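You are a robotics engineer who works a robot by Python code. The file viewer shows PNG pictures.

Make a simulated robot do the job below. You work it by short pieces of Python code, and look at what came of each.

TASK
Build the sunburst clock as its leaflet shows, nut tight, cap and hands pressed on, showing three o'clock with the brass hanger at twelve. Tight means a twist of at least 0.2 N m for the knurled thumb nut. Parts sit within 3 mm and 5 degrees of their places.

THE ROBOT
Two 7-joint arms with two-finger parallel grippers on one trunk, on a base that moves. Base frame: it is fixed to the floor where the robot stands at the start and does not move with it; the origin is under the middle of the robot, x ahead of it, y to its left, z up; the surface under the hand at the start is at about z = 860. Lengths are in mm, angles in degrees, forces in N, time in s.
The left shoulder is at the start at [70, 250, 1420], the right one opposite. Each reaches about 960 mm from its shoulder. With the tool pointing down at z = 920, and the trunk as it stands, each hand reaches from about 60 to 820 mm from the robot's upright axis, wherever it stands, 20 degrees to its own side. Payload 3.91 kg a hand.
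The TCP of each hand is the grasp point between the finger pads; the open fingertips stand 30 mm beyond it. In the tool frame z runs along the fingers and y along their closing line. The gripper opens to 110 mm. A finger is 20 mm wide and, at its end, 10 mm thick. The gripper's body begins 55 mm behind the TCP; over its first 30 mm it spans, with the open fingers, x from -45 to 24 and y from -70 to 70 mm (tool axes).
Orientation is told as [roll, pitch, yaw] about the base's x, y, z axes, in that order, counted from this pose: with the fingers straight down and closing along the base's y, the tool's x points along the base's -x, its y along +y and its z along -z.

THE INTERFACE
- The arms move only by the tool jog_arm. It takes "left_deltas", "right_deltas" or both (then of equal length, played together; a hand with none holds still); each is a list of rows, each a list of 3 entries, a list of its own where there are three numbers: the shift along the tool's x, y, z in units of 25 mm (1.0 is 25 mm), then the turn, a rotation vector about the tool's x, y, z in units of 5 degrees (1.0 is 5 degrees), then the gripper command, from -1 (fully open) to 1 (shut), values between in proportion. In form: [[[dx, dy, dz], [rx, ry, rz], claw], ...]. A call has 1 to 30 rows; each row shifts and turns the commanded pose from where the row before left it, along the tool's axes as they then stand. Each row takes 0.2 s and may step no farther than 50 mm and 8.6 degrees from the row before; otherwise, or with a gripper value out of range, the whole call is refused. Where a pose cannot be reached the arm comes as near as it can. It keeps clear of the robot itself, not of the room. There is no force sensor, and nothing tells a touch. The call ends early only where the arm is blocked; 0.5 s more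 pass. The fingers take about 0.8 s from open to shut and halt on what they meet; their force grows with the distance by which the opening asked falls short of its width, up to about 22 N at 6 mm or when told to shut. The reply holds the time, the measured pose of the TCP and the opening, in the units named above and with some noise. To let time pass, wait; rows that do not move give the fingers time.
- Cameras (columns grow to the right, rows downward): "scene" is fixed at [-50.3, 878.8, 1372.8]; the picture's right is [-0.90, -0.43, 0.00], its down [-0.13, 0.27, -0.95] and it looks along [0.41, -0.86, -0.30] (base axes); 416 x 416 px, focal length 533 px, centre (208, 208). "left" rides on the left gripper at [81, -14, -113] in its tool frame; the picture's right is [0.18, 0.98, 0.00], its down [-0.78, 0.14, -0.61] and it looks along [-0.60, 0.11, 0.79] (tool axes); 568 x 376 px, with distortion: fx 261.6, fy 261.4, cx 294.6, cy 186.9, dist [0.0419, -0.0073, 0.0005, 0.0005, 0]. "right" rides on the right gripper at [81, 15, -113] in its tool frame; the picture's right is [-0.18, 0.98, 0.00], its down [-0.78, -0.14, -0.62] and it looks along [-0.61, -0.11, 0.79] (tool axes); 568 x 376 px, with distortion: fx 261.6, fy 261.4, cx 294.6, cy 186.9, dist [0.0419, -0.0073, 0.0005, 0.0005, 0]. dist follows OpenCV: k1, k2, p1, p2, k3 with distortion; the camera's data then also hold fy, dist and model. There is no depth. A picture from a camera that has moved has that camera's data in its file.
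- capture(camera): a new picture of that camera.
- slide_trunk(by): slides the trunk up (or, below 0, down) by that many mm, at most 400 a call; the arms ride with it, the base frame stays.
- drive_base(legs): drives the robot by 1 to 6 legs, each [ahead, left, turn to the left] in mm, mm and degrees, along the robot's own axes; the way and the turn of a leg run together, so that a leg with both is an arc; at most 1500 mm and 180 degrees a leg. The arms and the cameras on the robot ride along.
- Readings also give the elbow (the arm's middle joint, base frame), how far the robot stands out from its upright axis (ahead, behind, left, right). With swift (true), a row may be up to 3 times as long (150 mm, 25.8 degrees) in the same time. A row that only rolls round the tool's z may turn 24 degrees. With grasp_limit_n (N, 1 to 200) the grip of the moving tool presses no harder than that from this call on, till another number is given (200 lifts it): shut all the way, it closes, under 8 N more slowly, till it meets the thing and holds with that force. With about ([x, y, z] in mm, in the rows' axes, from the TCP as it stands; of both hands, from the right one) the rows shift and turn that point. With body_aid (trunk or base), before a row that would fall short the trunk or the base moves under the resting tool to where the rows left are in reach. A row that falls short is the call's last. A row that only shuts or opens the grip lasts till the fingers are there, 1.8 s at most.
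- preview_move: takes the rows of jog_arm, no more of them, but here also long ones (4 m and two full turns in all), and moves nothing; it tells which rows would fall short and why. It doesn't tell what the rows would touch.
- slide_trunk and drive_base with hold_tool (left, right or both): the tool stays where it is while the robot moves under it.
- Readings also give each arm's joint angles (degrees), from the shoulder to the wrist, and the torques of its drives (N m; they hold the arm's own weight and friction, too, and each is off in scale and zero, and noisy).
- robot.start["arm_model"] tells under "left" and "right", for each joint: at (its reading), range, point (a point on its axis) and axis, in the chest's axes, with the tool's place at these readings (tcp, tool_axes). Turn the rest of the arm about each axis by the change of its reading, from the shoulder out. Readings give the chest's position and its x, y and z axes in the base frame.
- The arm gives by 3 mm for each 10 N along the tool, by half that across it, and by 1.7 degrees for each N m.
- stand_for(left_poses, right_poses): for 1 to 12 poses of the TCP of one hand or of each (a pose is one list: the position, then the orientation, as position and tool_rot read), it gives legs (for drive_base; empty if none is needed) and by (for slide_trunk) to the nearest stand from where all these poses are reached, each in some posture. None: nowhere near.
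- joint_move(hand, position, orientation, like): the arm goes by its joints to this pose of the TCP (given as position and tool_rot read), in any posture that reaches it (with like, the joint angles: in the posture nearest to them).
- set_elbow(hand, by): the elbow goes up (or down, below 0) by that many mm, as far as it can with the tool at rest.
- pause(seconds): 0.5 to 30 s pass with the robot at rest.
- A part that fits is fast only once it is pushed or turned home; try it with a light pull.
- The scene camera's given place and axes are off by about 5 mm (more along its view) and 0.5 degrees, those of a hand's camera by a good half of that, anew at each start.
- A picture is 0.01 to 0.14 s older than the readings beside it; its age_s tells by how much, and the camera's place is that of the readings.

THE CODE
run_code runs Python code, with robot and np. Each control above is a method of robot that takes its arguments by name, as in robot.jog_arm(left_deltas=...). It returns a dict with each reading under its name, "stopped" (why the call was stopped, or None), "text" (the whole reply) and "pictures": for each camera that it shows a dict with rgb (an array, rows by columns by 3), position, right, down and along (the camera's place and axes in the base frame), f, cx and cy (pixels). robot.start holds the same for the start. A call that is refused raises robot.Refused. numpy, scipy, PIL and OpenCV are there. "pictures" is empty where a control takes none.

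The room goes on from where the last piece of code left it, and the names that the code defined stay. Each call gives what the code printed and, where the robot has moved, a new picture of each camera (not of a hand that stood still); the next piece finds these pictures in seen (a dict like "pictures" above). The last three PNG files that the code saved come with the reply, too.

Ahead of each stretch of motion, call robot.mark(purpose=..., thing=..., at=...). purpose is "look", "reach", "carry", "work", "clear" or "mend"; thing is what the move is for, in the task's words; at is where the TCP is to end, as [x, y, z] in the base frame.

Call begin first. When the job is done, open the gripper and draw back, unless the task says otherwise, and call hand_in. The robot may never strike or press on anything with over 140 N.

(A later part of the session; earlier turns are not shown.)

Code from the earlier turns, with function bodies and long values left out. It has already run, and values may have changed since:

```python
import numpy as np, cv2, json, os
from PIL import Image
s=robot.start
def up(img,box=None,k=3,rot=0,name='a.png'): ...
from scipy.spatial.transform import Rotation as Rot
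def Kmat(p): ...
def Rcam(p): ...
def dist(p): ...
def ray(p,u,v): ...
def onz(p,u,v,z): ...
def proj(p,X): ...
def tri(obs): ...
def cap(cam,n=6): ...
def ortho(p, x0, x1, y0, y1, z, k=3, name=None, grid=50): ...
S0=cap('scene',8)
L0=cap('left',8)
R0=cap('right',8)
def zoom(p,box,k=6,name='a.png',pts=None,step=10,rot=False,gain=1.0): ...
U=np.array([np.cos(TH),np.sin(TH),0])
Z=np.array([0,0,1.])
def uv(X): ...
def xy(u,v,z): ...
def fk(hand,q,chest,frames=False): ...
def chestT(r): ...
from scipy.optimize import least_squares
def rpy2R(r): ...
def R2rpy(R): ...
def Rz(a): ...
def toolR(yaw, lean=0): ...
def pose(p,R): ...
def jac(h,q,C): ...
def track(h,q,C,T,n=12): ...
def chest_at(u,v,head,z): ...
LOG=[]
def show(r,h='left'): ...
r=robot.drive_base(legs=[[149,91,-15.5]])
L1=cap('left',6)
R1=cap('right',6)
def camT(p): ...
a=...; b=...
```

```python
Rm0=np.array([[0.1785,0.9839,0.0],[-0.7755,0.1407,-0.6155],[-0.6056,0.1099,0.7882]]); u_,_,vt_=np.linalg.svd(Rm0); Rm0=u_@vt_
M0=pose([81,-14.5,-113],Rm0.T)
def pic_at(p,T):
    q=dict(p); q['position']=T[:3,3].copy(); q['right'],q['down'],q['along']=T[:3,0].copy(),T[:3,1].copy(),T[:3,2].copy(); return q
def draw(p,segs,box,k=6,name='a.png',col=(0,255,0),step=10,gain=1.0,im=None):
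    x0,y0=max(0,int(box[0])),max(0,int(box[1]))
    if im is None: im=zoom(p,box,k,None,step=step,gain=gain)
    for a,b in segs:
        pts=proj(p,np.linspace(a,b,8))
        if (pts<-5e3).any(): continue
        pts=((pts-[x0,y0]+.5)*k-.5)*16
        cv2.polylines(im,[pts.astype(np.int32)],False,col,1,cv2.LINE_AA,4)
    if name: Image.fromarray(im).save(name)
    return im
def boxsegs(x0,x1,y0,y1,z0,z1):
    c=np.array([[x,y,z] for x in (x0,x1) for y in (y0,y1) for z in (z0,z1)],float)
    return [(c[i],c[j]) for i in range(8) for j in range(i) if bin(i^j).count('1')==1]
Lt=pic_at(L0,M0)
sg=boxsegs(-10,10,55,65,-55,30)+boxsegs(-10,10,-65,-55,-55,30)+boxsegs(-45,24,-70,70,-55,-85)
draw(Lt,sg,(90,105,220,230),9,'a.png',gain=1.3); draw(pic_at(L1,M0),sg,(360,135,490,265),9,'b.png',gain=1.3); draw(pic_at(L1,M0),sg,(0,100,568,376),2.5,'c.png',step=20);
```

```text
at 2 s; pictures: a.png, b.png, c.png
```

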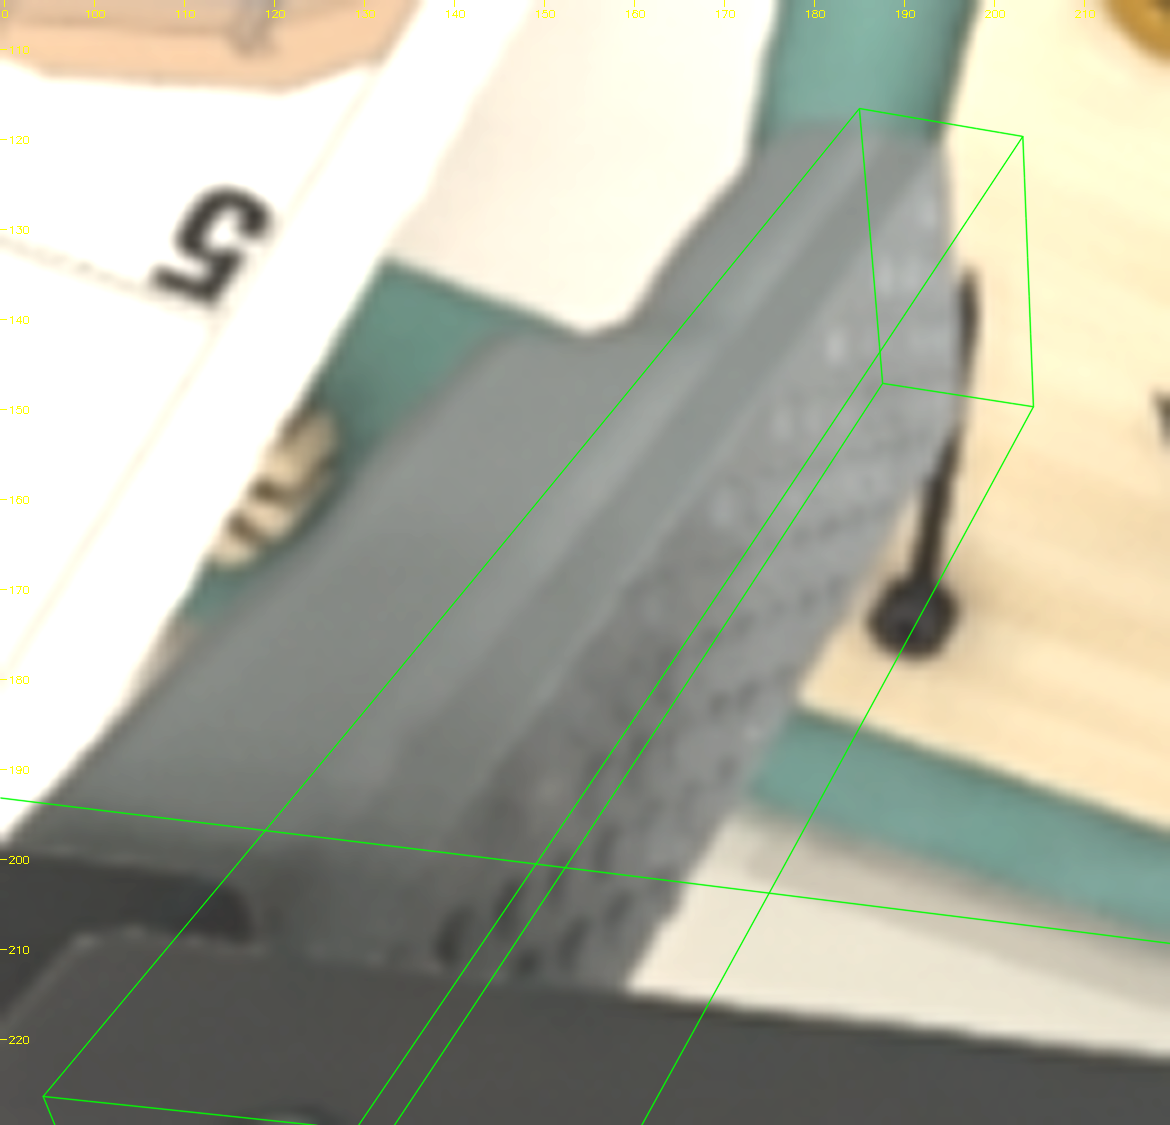

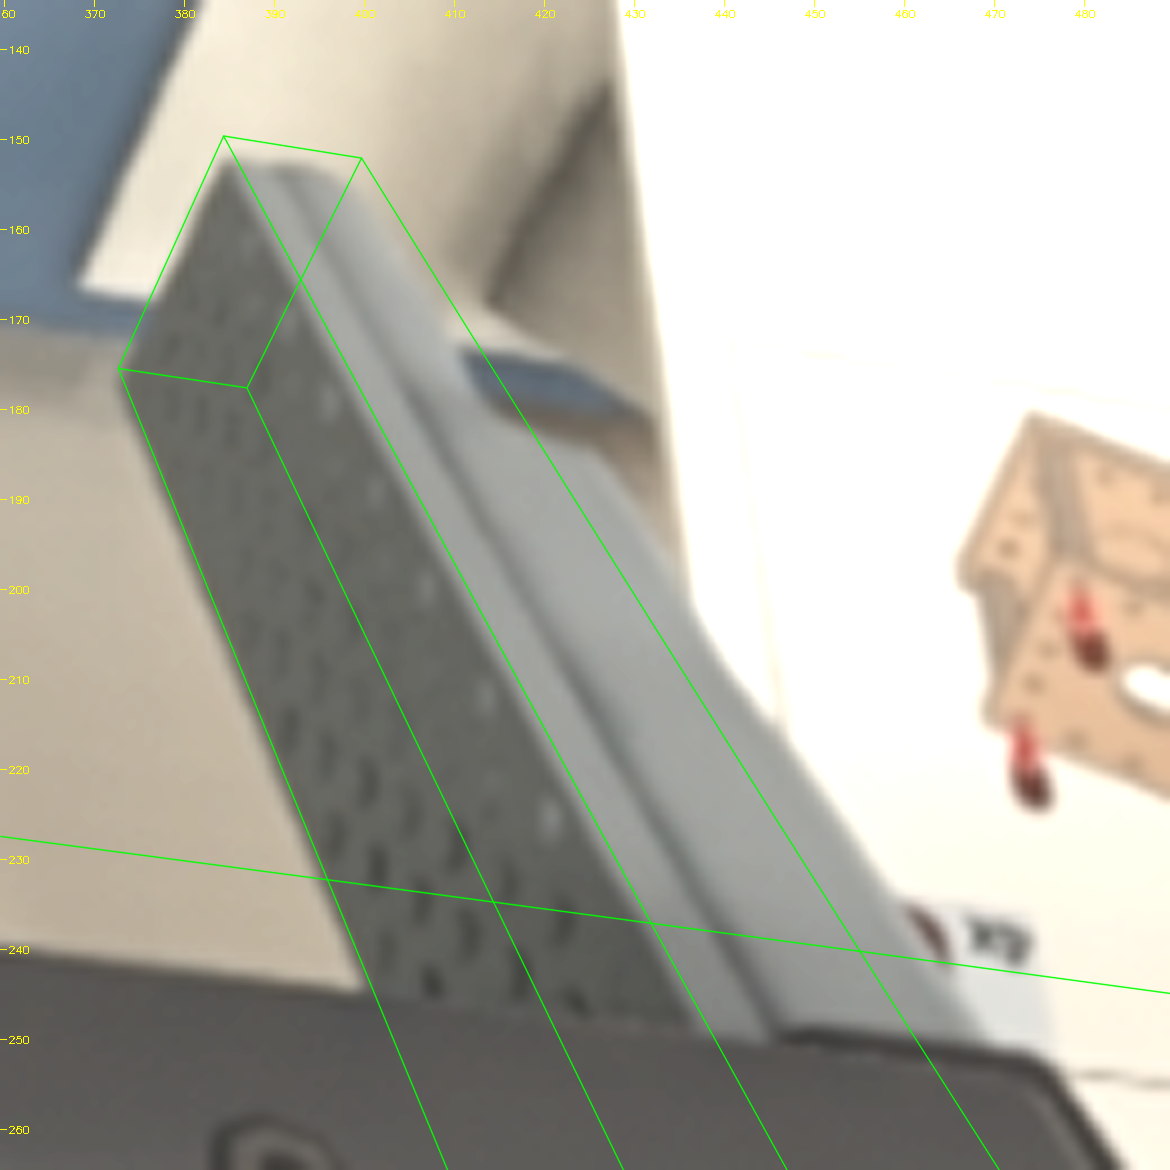

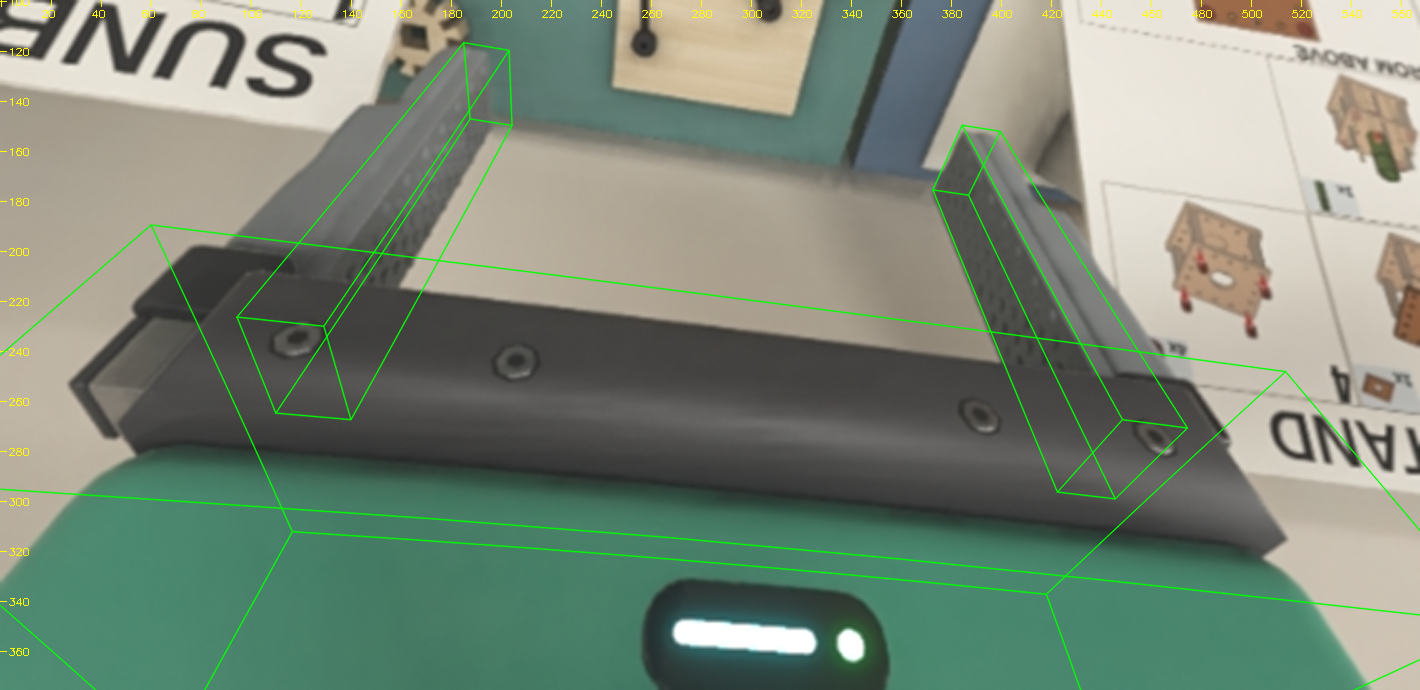

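```python
from scipy.ndimage import map_coordinates, gaussian_filter1d
def projT(p,T,X):
    X=np.atleast_2d(X); c=(X-T[:3,3])@T[:3,:3]
    x=c[:,0]/c[:,2]; y=c[:,1]/c[:,2]; k=dist(p); r2=x*x+y*y; g=1+k[0]*r2+k[1]*r2*r2
    xd=x*g+2*k[2]*x*y+k[3]*(r2+2*x*x); yd=y*g+k[2]*(r2+2*y*y)+2*k[3]*x*y
    return np.stack([p['f']*xd+p['cx'],p.get('fy',p['f'])*yd+p['cy']],1)
def tf(T,X): return np.asarray(X,float)@T[:3,:3].T+T[:3,3]
def dT(v): return pose(v[:3],Rot.from_rotvec(np.radians(v[3:6])).as_matrix())
def find_edges(img,uv0,nrm,R=3.0,thr=3.0):
    # sub-pixel strongest colour edge along the normals
    ss=np.arange(-R-1.5,R+1.51,.25); tng=np.stack([-nrm[:,1],nrm[:,0]],1); prof=0
    f=img.astype(np.float32)
    for o in (-1,0,1):
        P=uv0[:,None,:]+ss[None,:,None]*nrm[:,None,:]+o*tng[:,None,:]*.8
        prof=prof+cv2.remap(f,P[...,0].astype(np.float32),P[...,1].astype(np.float32),cv2.INTER_CUBIC,borderMode=cv2.BORDER_REPLICATE)/3
    g=np.linalg.norm(gaussian_filter1d(prof,2.0,axis=1,order=1,mode='nearest'),axis=2)*4
    loc=(g[:,1:-1]>=g[:,:-2])&(g[:,1:-1]>=g[:,2:])&(abs(ss[1:-1])<=R)[None]
    sc=np.where(loc,g[:,1:-1]*np.exp(-.5*(ss[1:-1]/(R*.8))**2)[None],0); i=sc.argmax(1)+1; n=np.arange(len(i))
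    a,b,c=g[n,i-1],g[n,i],g[n,i+1]; off=ss[i]+.25*np.clip(.5*(a-c)/(a-2*b+c-1e-9),-1,1)
    ok=(sc.max(1)>0)&(b>thr)
    return uv0+off[:,None]*nrm,ok,b
def seg_pts(segs,ns):
    segs=np.asarray(segs,float); idx=np.concatenate([np.full(n,i) for i,n in enumerate(ns)]).astype(int); t=np.concatenate([(np.arange(n)+.5)/n for n in ns])
    return idx,t
def at(segs,idx,t): segs=np.asarray(segs,float); return segs[idx,0]*(1-t[:,None])+segs[idx,1]*t[:,None]
def measure(p,T,segs,R=3.,vis=None,sp=2.5,trim=1.5,thr=3.):
    segs=np.asarray(segs,float); a=projT(p,T,segs[:,0]); b=projT(p,T,segs[:,1]); L=np.clip(np.linalg.norm(a-b,axis=1),0,600)
    zc=np.minimum(((segs[:,0]-T[:3,3])@T[:3,2]),((segs[:,1]-T[:3,3])@T[:3,2]))
    ns=np.where((L>2*trim+.5)&(zc>15),np.maximum(1,((L-2*trim)/sp).astype(int)),0)
    idx,t=seg_pts(segs,ns); m=trim/np.maximum(L[idx],1e-6); t=m+(1-2*m)*t
    X=at(segs,idx,t); u0=projT(p,T,X); u1=projT(p,T,at(segs,idx,t+.01)); d=u1-u0; d/=np.linalg.norm(d,axis=1)[:,None]+1e-12; nrm=np.stack([d[:,1],-d[:,0]],1)
    H,W=p['rgb'].shape[:2]; c=(X-T[:3,3])@T[:3,:3]
    ok=(u0[:,0]>4)&(u0[:,0]<W-5)&(u0[:,1]>4)&(u0[:,1]<H-5)&(np.hypot(c[:,0],c[:,1])<1.6*c[:,2])
    if vis is not None: ok&=vis(X,u0)
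    idx,t,u0,nrm=idx[ok],t[ok],u0[ok],nrm[ok]
    if len(idx)==0: return dict(idx=idx,t=t,uv=u0,n=nrm,g=t)
    m,ok,g=find_edges(p['rgb'],u0,nrm,R,thr)
    return dict(idx=idx[ok],t=t[ok],uv=m[ok],n=nrm[ok],g=g[ok])
def resid(p,T,segs,m):
    if len(m['idx'])==0: return np.zeros(0)
    return ((projT(p,T,at(segs,m['idx'],m['t']))-m['uv'])*m['n']).sum(1)
def padsegs(op,w=10,tip=30):
    h=op/2; S=[]
    for sgn in (-1,1):
        y=sgn*h; S+=[([w-2,y,tip],[-w+2,y,tip]),([-w,y,tip-2],[-w,y,-20]),([w,y,tip-2],[w,y,-25]),([w,y+sgn*1,tip],[w,y+sgn*6,tip])]
    return np.array(S,float)
cor=np.array([[10,-55,30],[-10,-55,30],[10,55,30],[-10,55,30]],float); obs=np.array([[194.3,120],[196.3,151.5],[385,152.3],[372.8,177.5]])
f=lambda v:np.r_[(projT(L0,M0@dT(v),cor)-obs).ravel()/.5,v[:3]/[3,3,6],v[3:]/.3]
v=least_squares(f,np.zeros(6)).x; print(v,f(v)[:8]*.5)
for R in (3,2,1.5):
    ms=[measure(p,M0@dT(v),padsegs(110),R) for p in (L0,L1)]
    f=lambda v:np.r_[np.concatenate([resid(p,M0@dT(v),padsegs(110,v[6]),m) for p,m in zip((L0,L1),ms)])/.6,v[:3]/[3,3,6],v[3:6]/.3,(v[6]-10)/.5]
    v=least_squares(f,np.r_[v[:6],10],loss='soft_l1').x; print(v)
for p,m in zip((L0,L1),ms):
    e=resid(p,M0@dT(v),padsegs(110,v[6]),m); print([ (i,np.median(e[m['idx']==i]).round(2),(m['idx']==i).sum()) for i in np.unique(m['idx'])])
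M1=M0@dT(v); print(M1)
draw(pic_at(L0,M1),padsegs(110,v[6]),(120,105,220,230),8,'a.png',gain=1.3); draw(pic_at(L1,M1),padsegs(110,v[6]),(360,135,460,265),8,'b.png',gain=1.3);
```

```text
[ 1.91 -2.25  7.38 -0.04  0.08 -0.01] [ 0.13  0.03  0.02 -0.02 -0.03 -0.79 -0.11  0.81]
[ 1.7  -1.94  6.89 -0.05  0.16  0.01  9.63]
[ 1.64 -2.03  6.95 -0.08  0.18 -0.    9.64]
[ 1.56 -2.07  6.97 -0.1   0.21 -0.02  9.63]
[(np.int64(0), np.float64(-0.21), np.int64(8)), (np.int64(1), np.float64(0.05), np.int64(24)), (np.int64(2), np.float64(0.55), np.int64(27)), (np.int64(3), np.float64(-0.49), np.int64(2)), (np.int64(4), np.float64(0.03), np.int64(8)), (np.int64(5), np.float64(-0.0), np.int64(23)), (np.int64(6), np.float64(-0.06), np.int64(27)), (np.int64(7), np.float64(0.01), np.int64(2))]
[(np.int64(0), np.float64(-0.12), np.int64(8)), (np.int64(1), np.float64(0.14), np.int64(24)), (np.int64(2), np.float64(-0.42), np.int64(27)), (np.int64(3), np.float64(0.04), np.int64(2)), (np.int64(4), np.float64(0.01), np.int64(8)), (np.int64(5), np.float64(0.05), np.int64(23)), (np.int64(6), np.float64(0.04), np.int64(27)), (np.int64(7), np.float64(0.05), np.int64(2))]
[[   0.18   -0.77   -0.61   78.67]
 [   0.98    0.14    0.11  -12.49]
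 [  -0.     -0.62    0.79 -106.23]
 [   0.      0.      0.      1.  ]]
at 2 s; pictures: a.png, b.png
```

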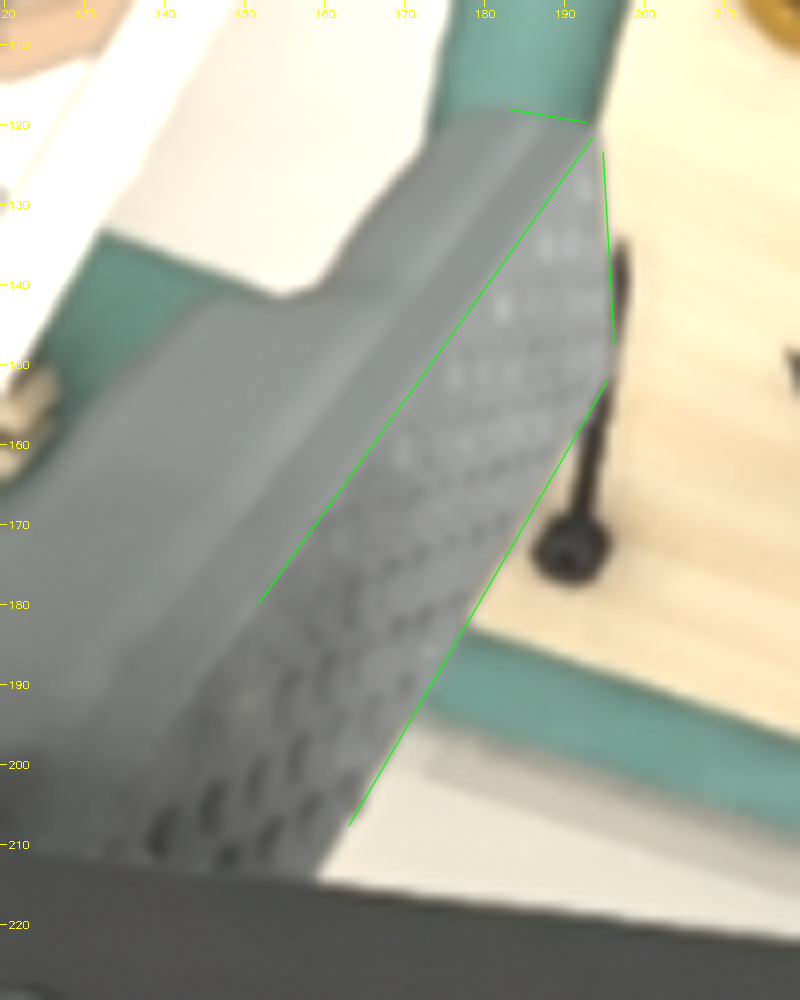

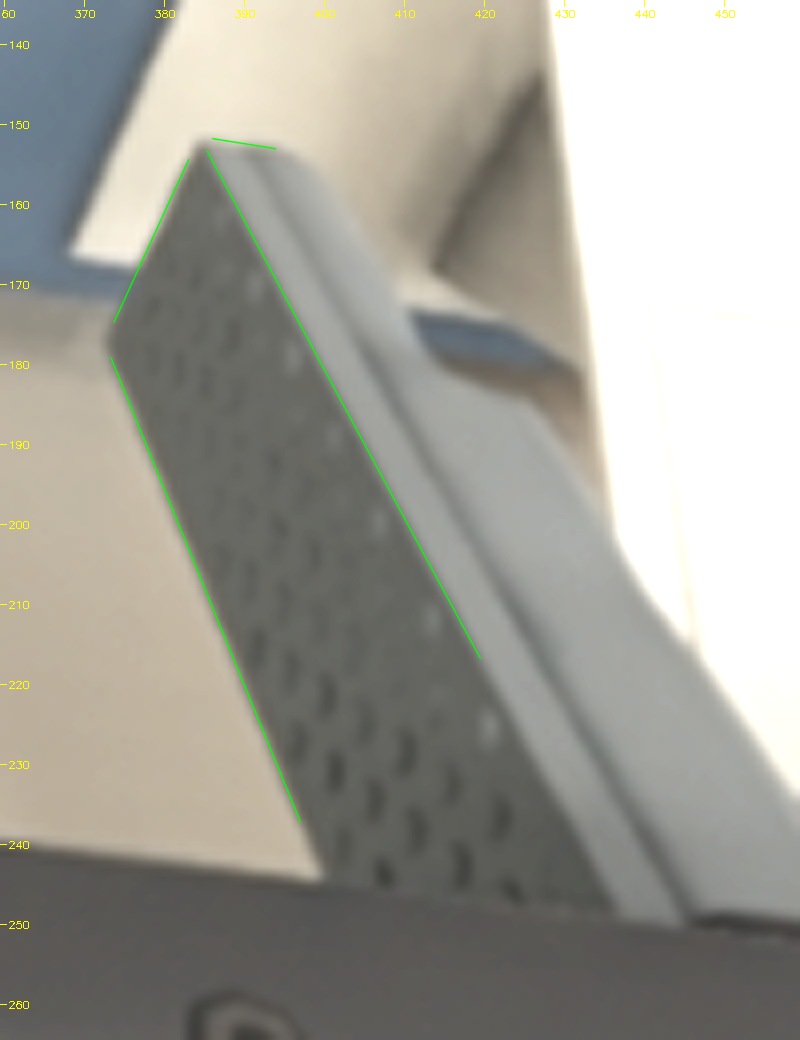

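```python
from scipy.spatial.transform import Slerp
from scipy.interpolate import PchipInterpolator
MOUNT=M1.copy()
def toolT_from_pic(p): return camT(p)@np.linalg.inv(M0)
def toolT_from_read(r): return pose(r['left_position'],rpy2R(r['left_tool_rot']))
CMD=toolT_from_pic(L1); CMD[:3,3]=(CMD[:3,3]+toolT_from_read(LOG[0])[:3,3])/2
OPEN=110.
def claw(op): return float(np.clip(1-2*op/110.,-1,1))
def rotd(Ra,Rb): return np.degrees(Rot.from_matrix(Ra.T@Rb).as_rotvec())
def plan(ways,op=None,step=38.,rstep=7.5,start=None,op0=None,opspan=(0,.8),ease=True):
    """flowing path through the way poses; returns poses and openings per row"""
    T0=CMD if start is None else start; W=[T0]+list(ways); op0=OPEN if op0 is None else op0
    d=[max(np.linalg.norm(b[:3,3]-a[:3,3])/step,np.linalg.norm(rotd(a[:3,:3],b[:3,:3]))/rstep,1e-3) for a,b in zip(W,W[1:])]
    sK=np.r_[0,np.cumsum(d)]; tot=sK[-1]
    P=PchipInterpolator(sK,np.array([w[:3,3] for w in W])) if len(W)>2 else (lambda x:W[0][:3,3]+(W[1][:3,3]-W[0][:3,3])*x/tot)
    S=Slerp(sK,Rot.from_matrix([w[:3,:3] for w in W]))
    n=int(np.ceil(tot+(1.2 if ease and tot>.3 else 0)))
    while True:
        w=np.ones(n)
        if ease and n>=3: w[0]=.5; w[-1]=.35; w[-2]=.8
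        ss=np.minimum(np.cumsum(w)/w.sum()*tot,tot); Ts=[pose(P(x),S(x).as_matrix()) for x in ss]
        A=[T0]+Ts
        if all(np.linalg.norm(b[:3,3]-a[:3,3])<=min(49,step*1.3) and np.linalg.norm(rotd(a[:3,:3],b[:3,:3]))<=max(8.5,rstep*1.05) for a,b in zip(A,A[1:])): break
        n+=1
    if op is None: ops=[op0]*n
    else: ops=list(op0+(op-op0)*np.clip(((np.arange(n)+1)/n-opspan[0])/(opspan[1]-opspan[0]),0,1))
    return Ts,ops
def torows(Ts,ops,start=None):
    a=CMD if start is None else start; rows=[]
    for b,o in zip(Ts,ops):
        rows.append([[float(x) for x in a[:3,:3].T@(b[:3,3]-a[:3,3])/25],[float(x) for x in rotd(a[:3,:3],b[:3,:3])/5],claw(o)]); a=b
    return rows
LAST=LOG[0]; HIST=[]
def run(Ts,ops,quiet=False,**kw):
    global CMD,OPEN,LAST
    for i in range(0,len(Ts),30):
        r=robot.jog_arm(left_deltas=torows(Ts[i:i+30],ops[i:i+30]),**kw); CMD=Ts[i:i+30][-1].copy(); OPEN=ops[i:i+30][-1]; LAST=r
        if r['stopped']: print('STOPPED',r['stopped']); break
    Tr=toolT_from_read(r); pc=r['pictures'].get('left'); Tc=toolT_from_pic(pc) if pc else Tr
    HIST.append(dict(cmd=CMD.copy(),read=Tr,cam=Tc,r={k:v for k,v in r.items() if k!='pictures'}))
    if not quiet:
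        print('t',r['time'],'cmd uv',uv(CMD[:3,3]),'rpy',R2rpy(CMD[:3,:3]),'open',r['left_opening'])
        print('   read-cmd',uv(Tr[:3,3]-CMD[:3,3]),'cam-cmd',uv(Tc[:3,3]-CMD[:3,3]),'rot',rotd(CMD[:3,:3],Tc[:3,:3]))
        print('   q',r['left_joint angles'],'tau',r['left_joint torques'],'elbow',uv(r['left_elbow']).round(0),'chest z',r['chest position'][2])
    return r
def go(ways,op=None,quiet=False,kw={},**k):
    return run(*plan(ways,op,**k),quiet=quiet,**kw)
def prev(ways,op=None,**k):
    Ts,ops=plan(ways,op,**k); r=robot.preview_move(left_deltas=torows(Ts,ops)[:30]); print(len(Ts),'rows:',r['text']); return r
def sim(ways):
    q=LAST['left_joint angles']; C=chestT(LAST)
    for T in ways:
        q,e,pts=track('left',q,C,T); print(' sim',q.round(0),round(e,1),'elbow',uv(pts[3]).round(0),'wrist',uv(pts[5]).round(0))
def W(u,v,z,yawrel,lean=0): return pose(xy(u,v,z),toolR(yawrel-15.5,lean))
def mark(purpose,thing,T): robot.mark(purpose=purpose,thing=thing,at=[round(float(x),1) for x in T[:3,3]])
ways=[W(560,60,1130,15),W(400,-130,1050,42),W(389,-191,960,45),W(389,-191,900,45)]
sim(ways); prev(ways,45)
```

```text
sim [  73.   13.  -89.  110. -106.   93.  -69.] 0.0 elbow [ 582.  430. 1307.] wrist [ 560.   60. 1320.]
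 sim [  59.  -18.  -98.   94. -119.   94.  -26.] 0.0 elbow [ 524.  219. 1224.] wrist [ 400. -130. 1240.]
 sim [  50.  -23. -104.   74. -126.   86.  -29.] 33.1 elbow [ 478.  185. 1185.] wrist [ 408. -175. 1134.]
 sim [  43.  -23. -105.   66. -131.   81.  -34.] 32.9 elbow [ 447.  185. 1153.] wrist [ 405. -174. 1073.]
18 rows: left hand would fall short: row 14, 15, 16, 17, 18 (row 14: the arm would meet the robot's body; short by 34.0 mm and 1.0 degrees; no clear posture reaches the last pose from here; it does with the base -71.0 mm ahead and -71.0 to the left; it does with the tool turned by [-29.0, 8.0, 0.0] degrees about the base axes; with body_aid the robot looks for a place from which the rows are in reach)
at 2 s; pictures: scene
```

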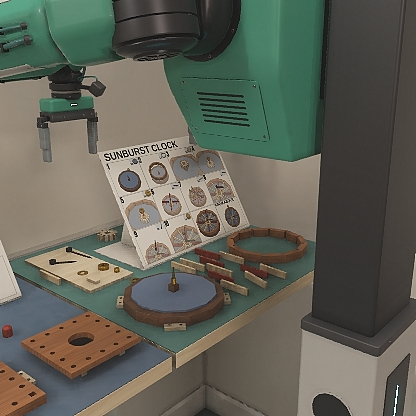

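```python
rp=[((171,261),(195.5,269)),((180,258),(204.5,265)),((195,248),(219,254.5)),((200,255.5),(224,262.5)),((219,251),(243.5,258)),((206.5,263),(232,271.5)),((208,269.5),(233.5,278)),((221,279),(248,288.5)),((240.5,264),(267.5,272)),((245,271),(266.5,282)),((260,263),(286,272))]
RC=[]
for a,b in rp:
    A=uv(onz(S0,*a,878));B=uv(onz(S0,*b,878)); RC.append((A+B)/2); print(((A+B)/2)[:2],np.linalg.norm(A-B).round(1),np.degrees(np.arctan2(*(A-B)[1::-1])).round(1))
def prevlong(ways):
    r=robot.preview_move(left_deltas=torows(ways,[OPEN]*len(ways))); return r['text']
for nm,u,v,y in [('ring45',519,-191,-45),('ring45',519,-191,135),('ring75',478,-167,-15),('ring105',430,-167,15),('ray11',350,-128,0),('ray9',385,-103,0),('ray10',365,-70,0),('ray8',365,-5,0),('ray5',475,-140,0),('ray3',535,-100,0),('dial6',369,114,0),('dial9',434,180,90)]:
    print(nm,prevlong([W(500,50,1050,y),W(u,v,970,y),W(u,v,897,y)]))
```

```text
[508.26   5.09] 75.2 2.5
[506.29 -23.85] 72.5 5.3
[522.21 -95.45] 73.4 5.0
[480.82 -65.91] 71.5 3.8
[ 463.61 -118.12] 73.3 3.0
[436.67 -39.62] 75.4 0.8
[411.08 -14.04] 72.4 1.5
[355.94   6.57] 72.9 0.6
[373.55 -88.39] 73.8 2.9
[343.35 -53.49] 71.9 -12.9
[ 342.25 -119.3 ] 74.3 -2.8
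ring45 left hand would fall short: row 2, 3 (row 2: the arm would meet the robot's body; short by 27.0 mm and 0.0 degrees; no clear posture reaches the last pose from here; it does with the base -71.0 mm ahead and -71.0 to the left; it does with the tool turned by [-14.0, 4.0, 0.0] degrees about the base axes; with body_aid the robot looks for a place from which the rows are in reach)
ring45 left hand would fall short: row 2, 3 (row 2: the arm would meet the robot's body; short by 35.0 mm and 0.0 degrees; no clear posture reaches the last pose from here; it does with the base -71.0 mm ahead and -71.0 to the left; it does with the tool turned by [-26.0, -15.0, 0.0] degrees about the base axes; with body_aid the robot looks for a place from which the rows are in reach)
ring75 left hand would fall short: row 2, 3 (row 2: the arm would meet the robot's body; short by 7.0 mm and 0.0 degrees; the last pose is in reach with the trunk moved by -150.0 mm; with body_aid the robot looks for a place from which the rows are in reach)
ring105 left hand would fall short: row 2, 3 (row 2: the arm would meet the robot's body; short by 17.0 mm and 0.0 degrees; the last pose is in reach with the trunk moved by -250.0 mm; with body_aid the robot looks for a place from which the rows are in reach)
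ray11 left hand would fall short: row 2, 3 (row 2: the arm would meet the robot's body; short by 5.0 mm and 0.0 degrees; no clear posture reaches the last pose from here; it does with the base -100.0 mm ahead and 0.0 to the left; it does with the tool turned by [-14.0, 4.0, 0.0] degrees about the base axes; with body_aid the robot looks for a place from which the rows are in reach)
ray9 every row is in reach
ray10 every row is in reach
ray8 every row is in reach
ray5 every row is in reach
ray3 every row is in reach
dial6 every row is in reach
dial9 every row is in reach
at 2 s; pictures: scene
```

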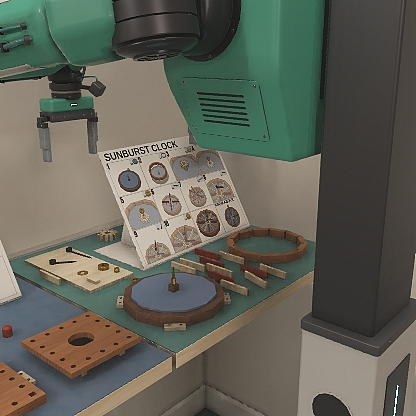

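```python
for ln in (15,20,25):
    print(ln,prevlong([W(500,50,1050,45,ln),W(389,-191,970,45,ln),W(389,-191,895,45,ln),W(389,-191,960,45,ln),W(369,179,960,45,ln),W(369,179,915,45,ln)]))
```

```text
15 left hand would fall short: row 2, 3, 4 (row 2: the arm would meet the robot's body; short by 12.0 mm and 0.0 degrees; another posture of the arm reaches the last pose; with body_aid the robot looks for a place from which the rows are in reach)
20 left hand would fall short: row 3, 4 (row 3: the arm would meet the robot's body; short by 47.0 mm and 0.0 degrees; another posture of the arm reaches the last pose; with body_aid the robot looks for a place from which the rows are in reach)
25 every row is in reach
at 2 s; pictures: scene
```

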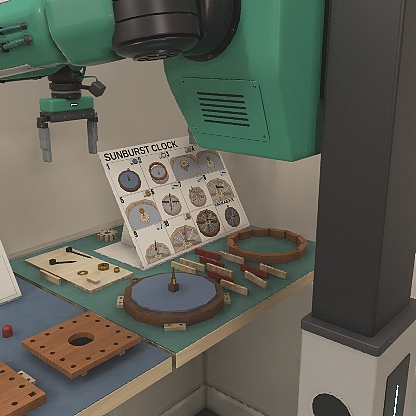

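```python
VIEWS=[]
def snap(tag,n=4):
    p=cap('left',n); p['tag']=tag; p['cmd']=CMD.copy(); p['open']=LAST['left_opening']; p['read']=toolT_from_read(LAST); p['camtool']=toolT_from_pic(p); VIEWS.append(p); return p
mark('reach','ring',W(389,-191,900,45,25))
go([W(490,0,1050,45,25)])
A1=snap('A1')
zoom(A1,(0,0,568,260),2.6,'a.png',step=20);
```

```text
t 4.9 cmd uv [ 490.   -0. 1050.] rpy [ 0.  25.  29.5] open 110.1
   read-cmd [-0.69  0.69  0.4 ] cam-cmd [-0.69  0.69  0.4 ] rot [-0.23 -0.2   0.27]
   q [57.0, 12.7, -86.9, 106.7, -104.9, 76.7, -44.9] tau [20.32, -2.84, 9.39, 6.63, 0.47, -0.17, -0.15] elbow [ 535.  430. 1206.] chest z 1419.9
at 5 s; pictures: scene, left, a.png
```

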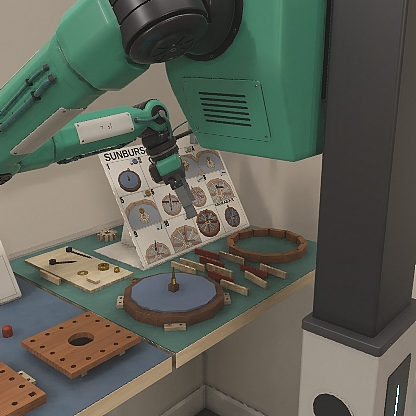

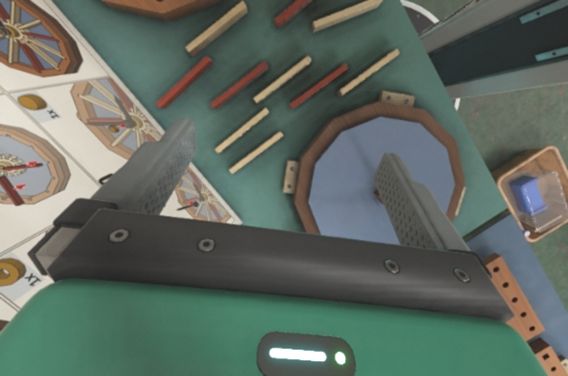

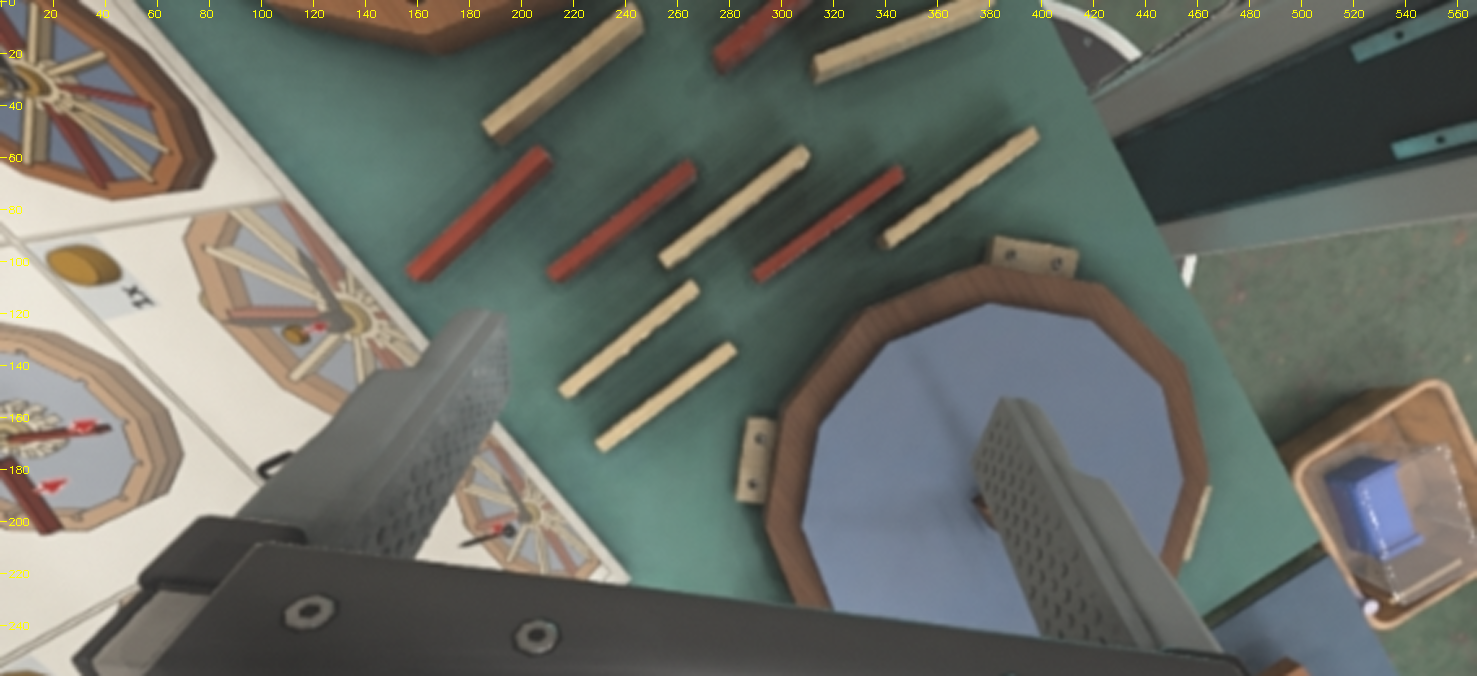

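```python
print(uv(A1['camtool'][:3,3]-CMD[:3,3]),rotd(CMD[:3,:3],A1['camtool'][:3,:3]))
go([W(392,-190,965,45,25)],45)
A2=snap('A2'); print(uv(A2['camtool'][:3,3]-CMD[:3,3]),rotd(CMD[:3,:3],A2['camtool'][:3,:3]))
zoom(A2,(0,0,568,260),2.6,'a.png',step=20);
```

```text
[-0.16  1.46 -1.15] [-0.27 -0.12  0.24]
t 7.1 cmd uv [ 392. -190.  965.] rpy [ 0.  25.  29.5] open 45.0
   read-cmd [-0.75  1.71  0.7 ] cam-cmd [-0.75  1.71  0.7 ] rot [-0.08 -0.1   0.18]
   q [46.9, -14.7, -96.2, 81.0, -116.6, 69.6, -39.7] tau [14.96, -14.09, 8.01, 7.5, 0.44, -0.34, -0.18] elbow [ 482.  240. 1156.] chest z 1419.0
[-1.3   0.87  0.81] [ 0.09 -0.17  0.04]
at 7 s; pictures: scene, left, a.png
```

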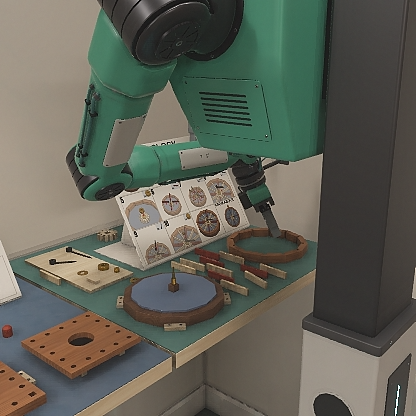

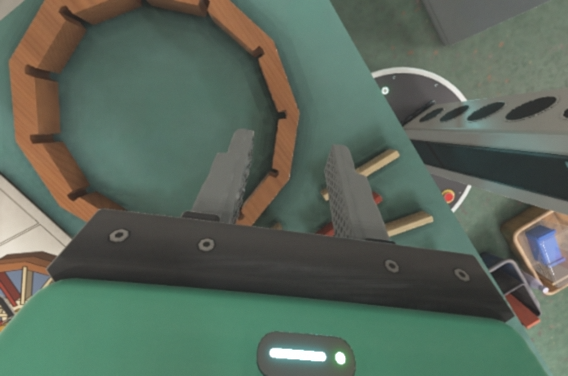

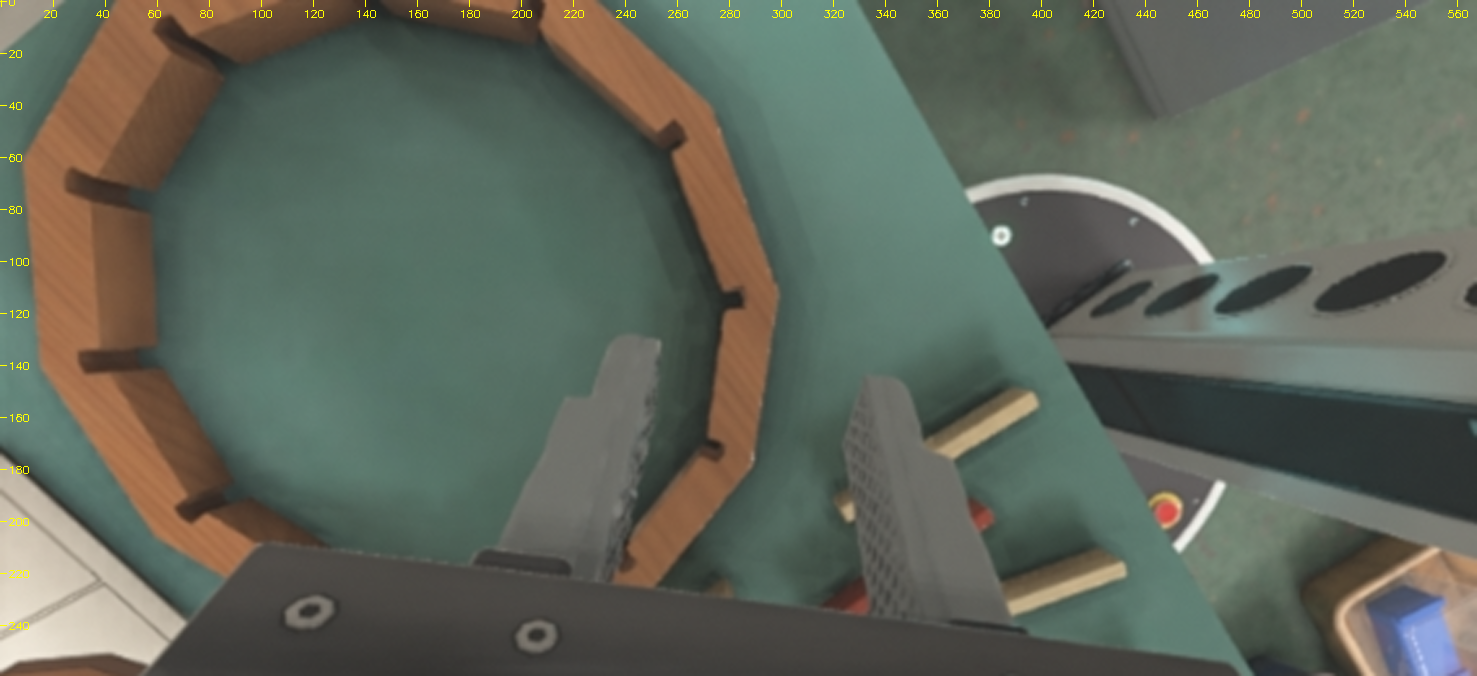

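```python
BT=pose([0,0,0],Rz(-15.5)); BI=np.linalg.inv(BT)
def meanT(Ts,w=None):
    return pose(np.average([T[:3,3] for T in Ts],0,w),Rot.from_matrix([T[:3,:3] for T in Ts]).mean(w).as_matrix())
def prep(p):
    p['tool']=BI@meanT([p['read'],p['camtool']]); p['tool0']=p['tool'].copy(); return p
for p,rr,tag in ((L0,s,'L0'),(L1,LOG[0],'L1')):
    p.update(tag=tag,read=toolT_from_read(rr),camtool=toolT_from_pic(p),open=110.,cmd=None)
for p in (L0,L1,A1,A2): prep(p)
def cv(p): return pic_at(p,p['tool']@MOUNT)   # calibrated view, bench frame
def snap(tag,n=4):
    p=cap('left',n); p['tag']=tag; p['cmd']=CMD.copy(); p['open']=LAST['left_opening']; p['read']=toolT_from_read(LAST); p['camtool']=toolT_from_pic(p); prep(p); VIEWS.append(p)
    Tc=BI@CMD; print(tag,'tool-cmd',p['tool'][:3,3]-Tc[:3,3],'rot',rotd(Tc[:3,:3],p['tool'][:3,:3])); return p
for n,o in dict(bl=[(L0,190,31),(A1,241.5,223)],scr1=[(L0,308,23.7),(A1,288.8,186)],ten=[(L0,44,24),(A1,106,179)],washer=[(L0,247.9,122.6),(L1,314.2,23.1)],ray10n=[(A1,312,26),(A2,384,229)]).items():
    X,e=tri([(cv(p),a,b) for p,a,b in o]); print(n,X,e)
zoom(A2,(0,0,160,230),6,'a.png'); zoom(A2,(190,0,450,240),5,'b.png'); zoom(A1,(270,80,480,250),6,'c.png');
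```

```text
bl [585.31  47.75 863.52] [array([ 0.05, -0.12]), array([-0.12,  0.07])]
scr1 [ 597.61  275.58 -147.92] [array([-0.68,  1.31]), array([ 0.94, -0.59])]
ten [631.01 -75.14 930.22] [array([-0.01,  0.01]), array([ 0.02, -0.01])]
washer [671.94 159.09 866.76] [array([0.18, 0.12]), array([-0.25, -0.1 ])]
ray10n [368.74 -79.95 864.13] [array([13.48, -7.21]), array([-16.1 ,   4.41])]
at 7 s; pictures: a.png, b.png, c.png
```

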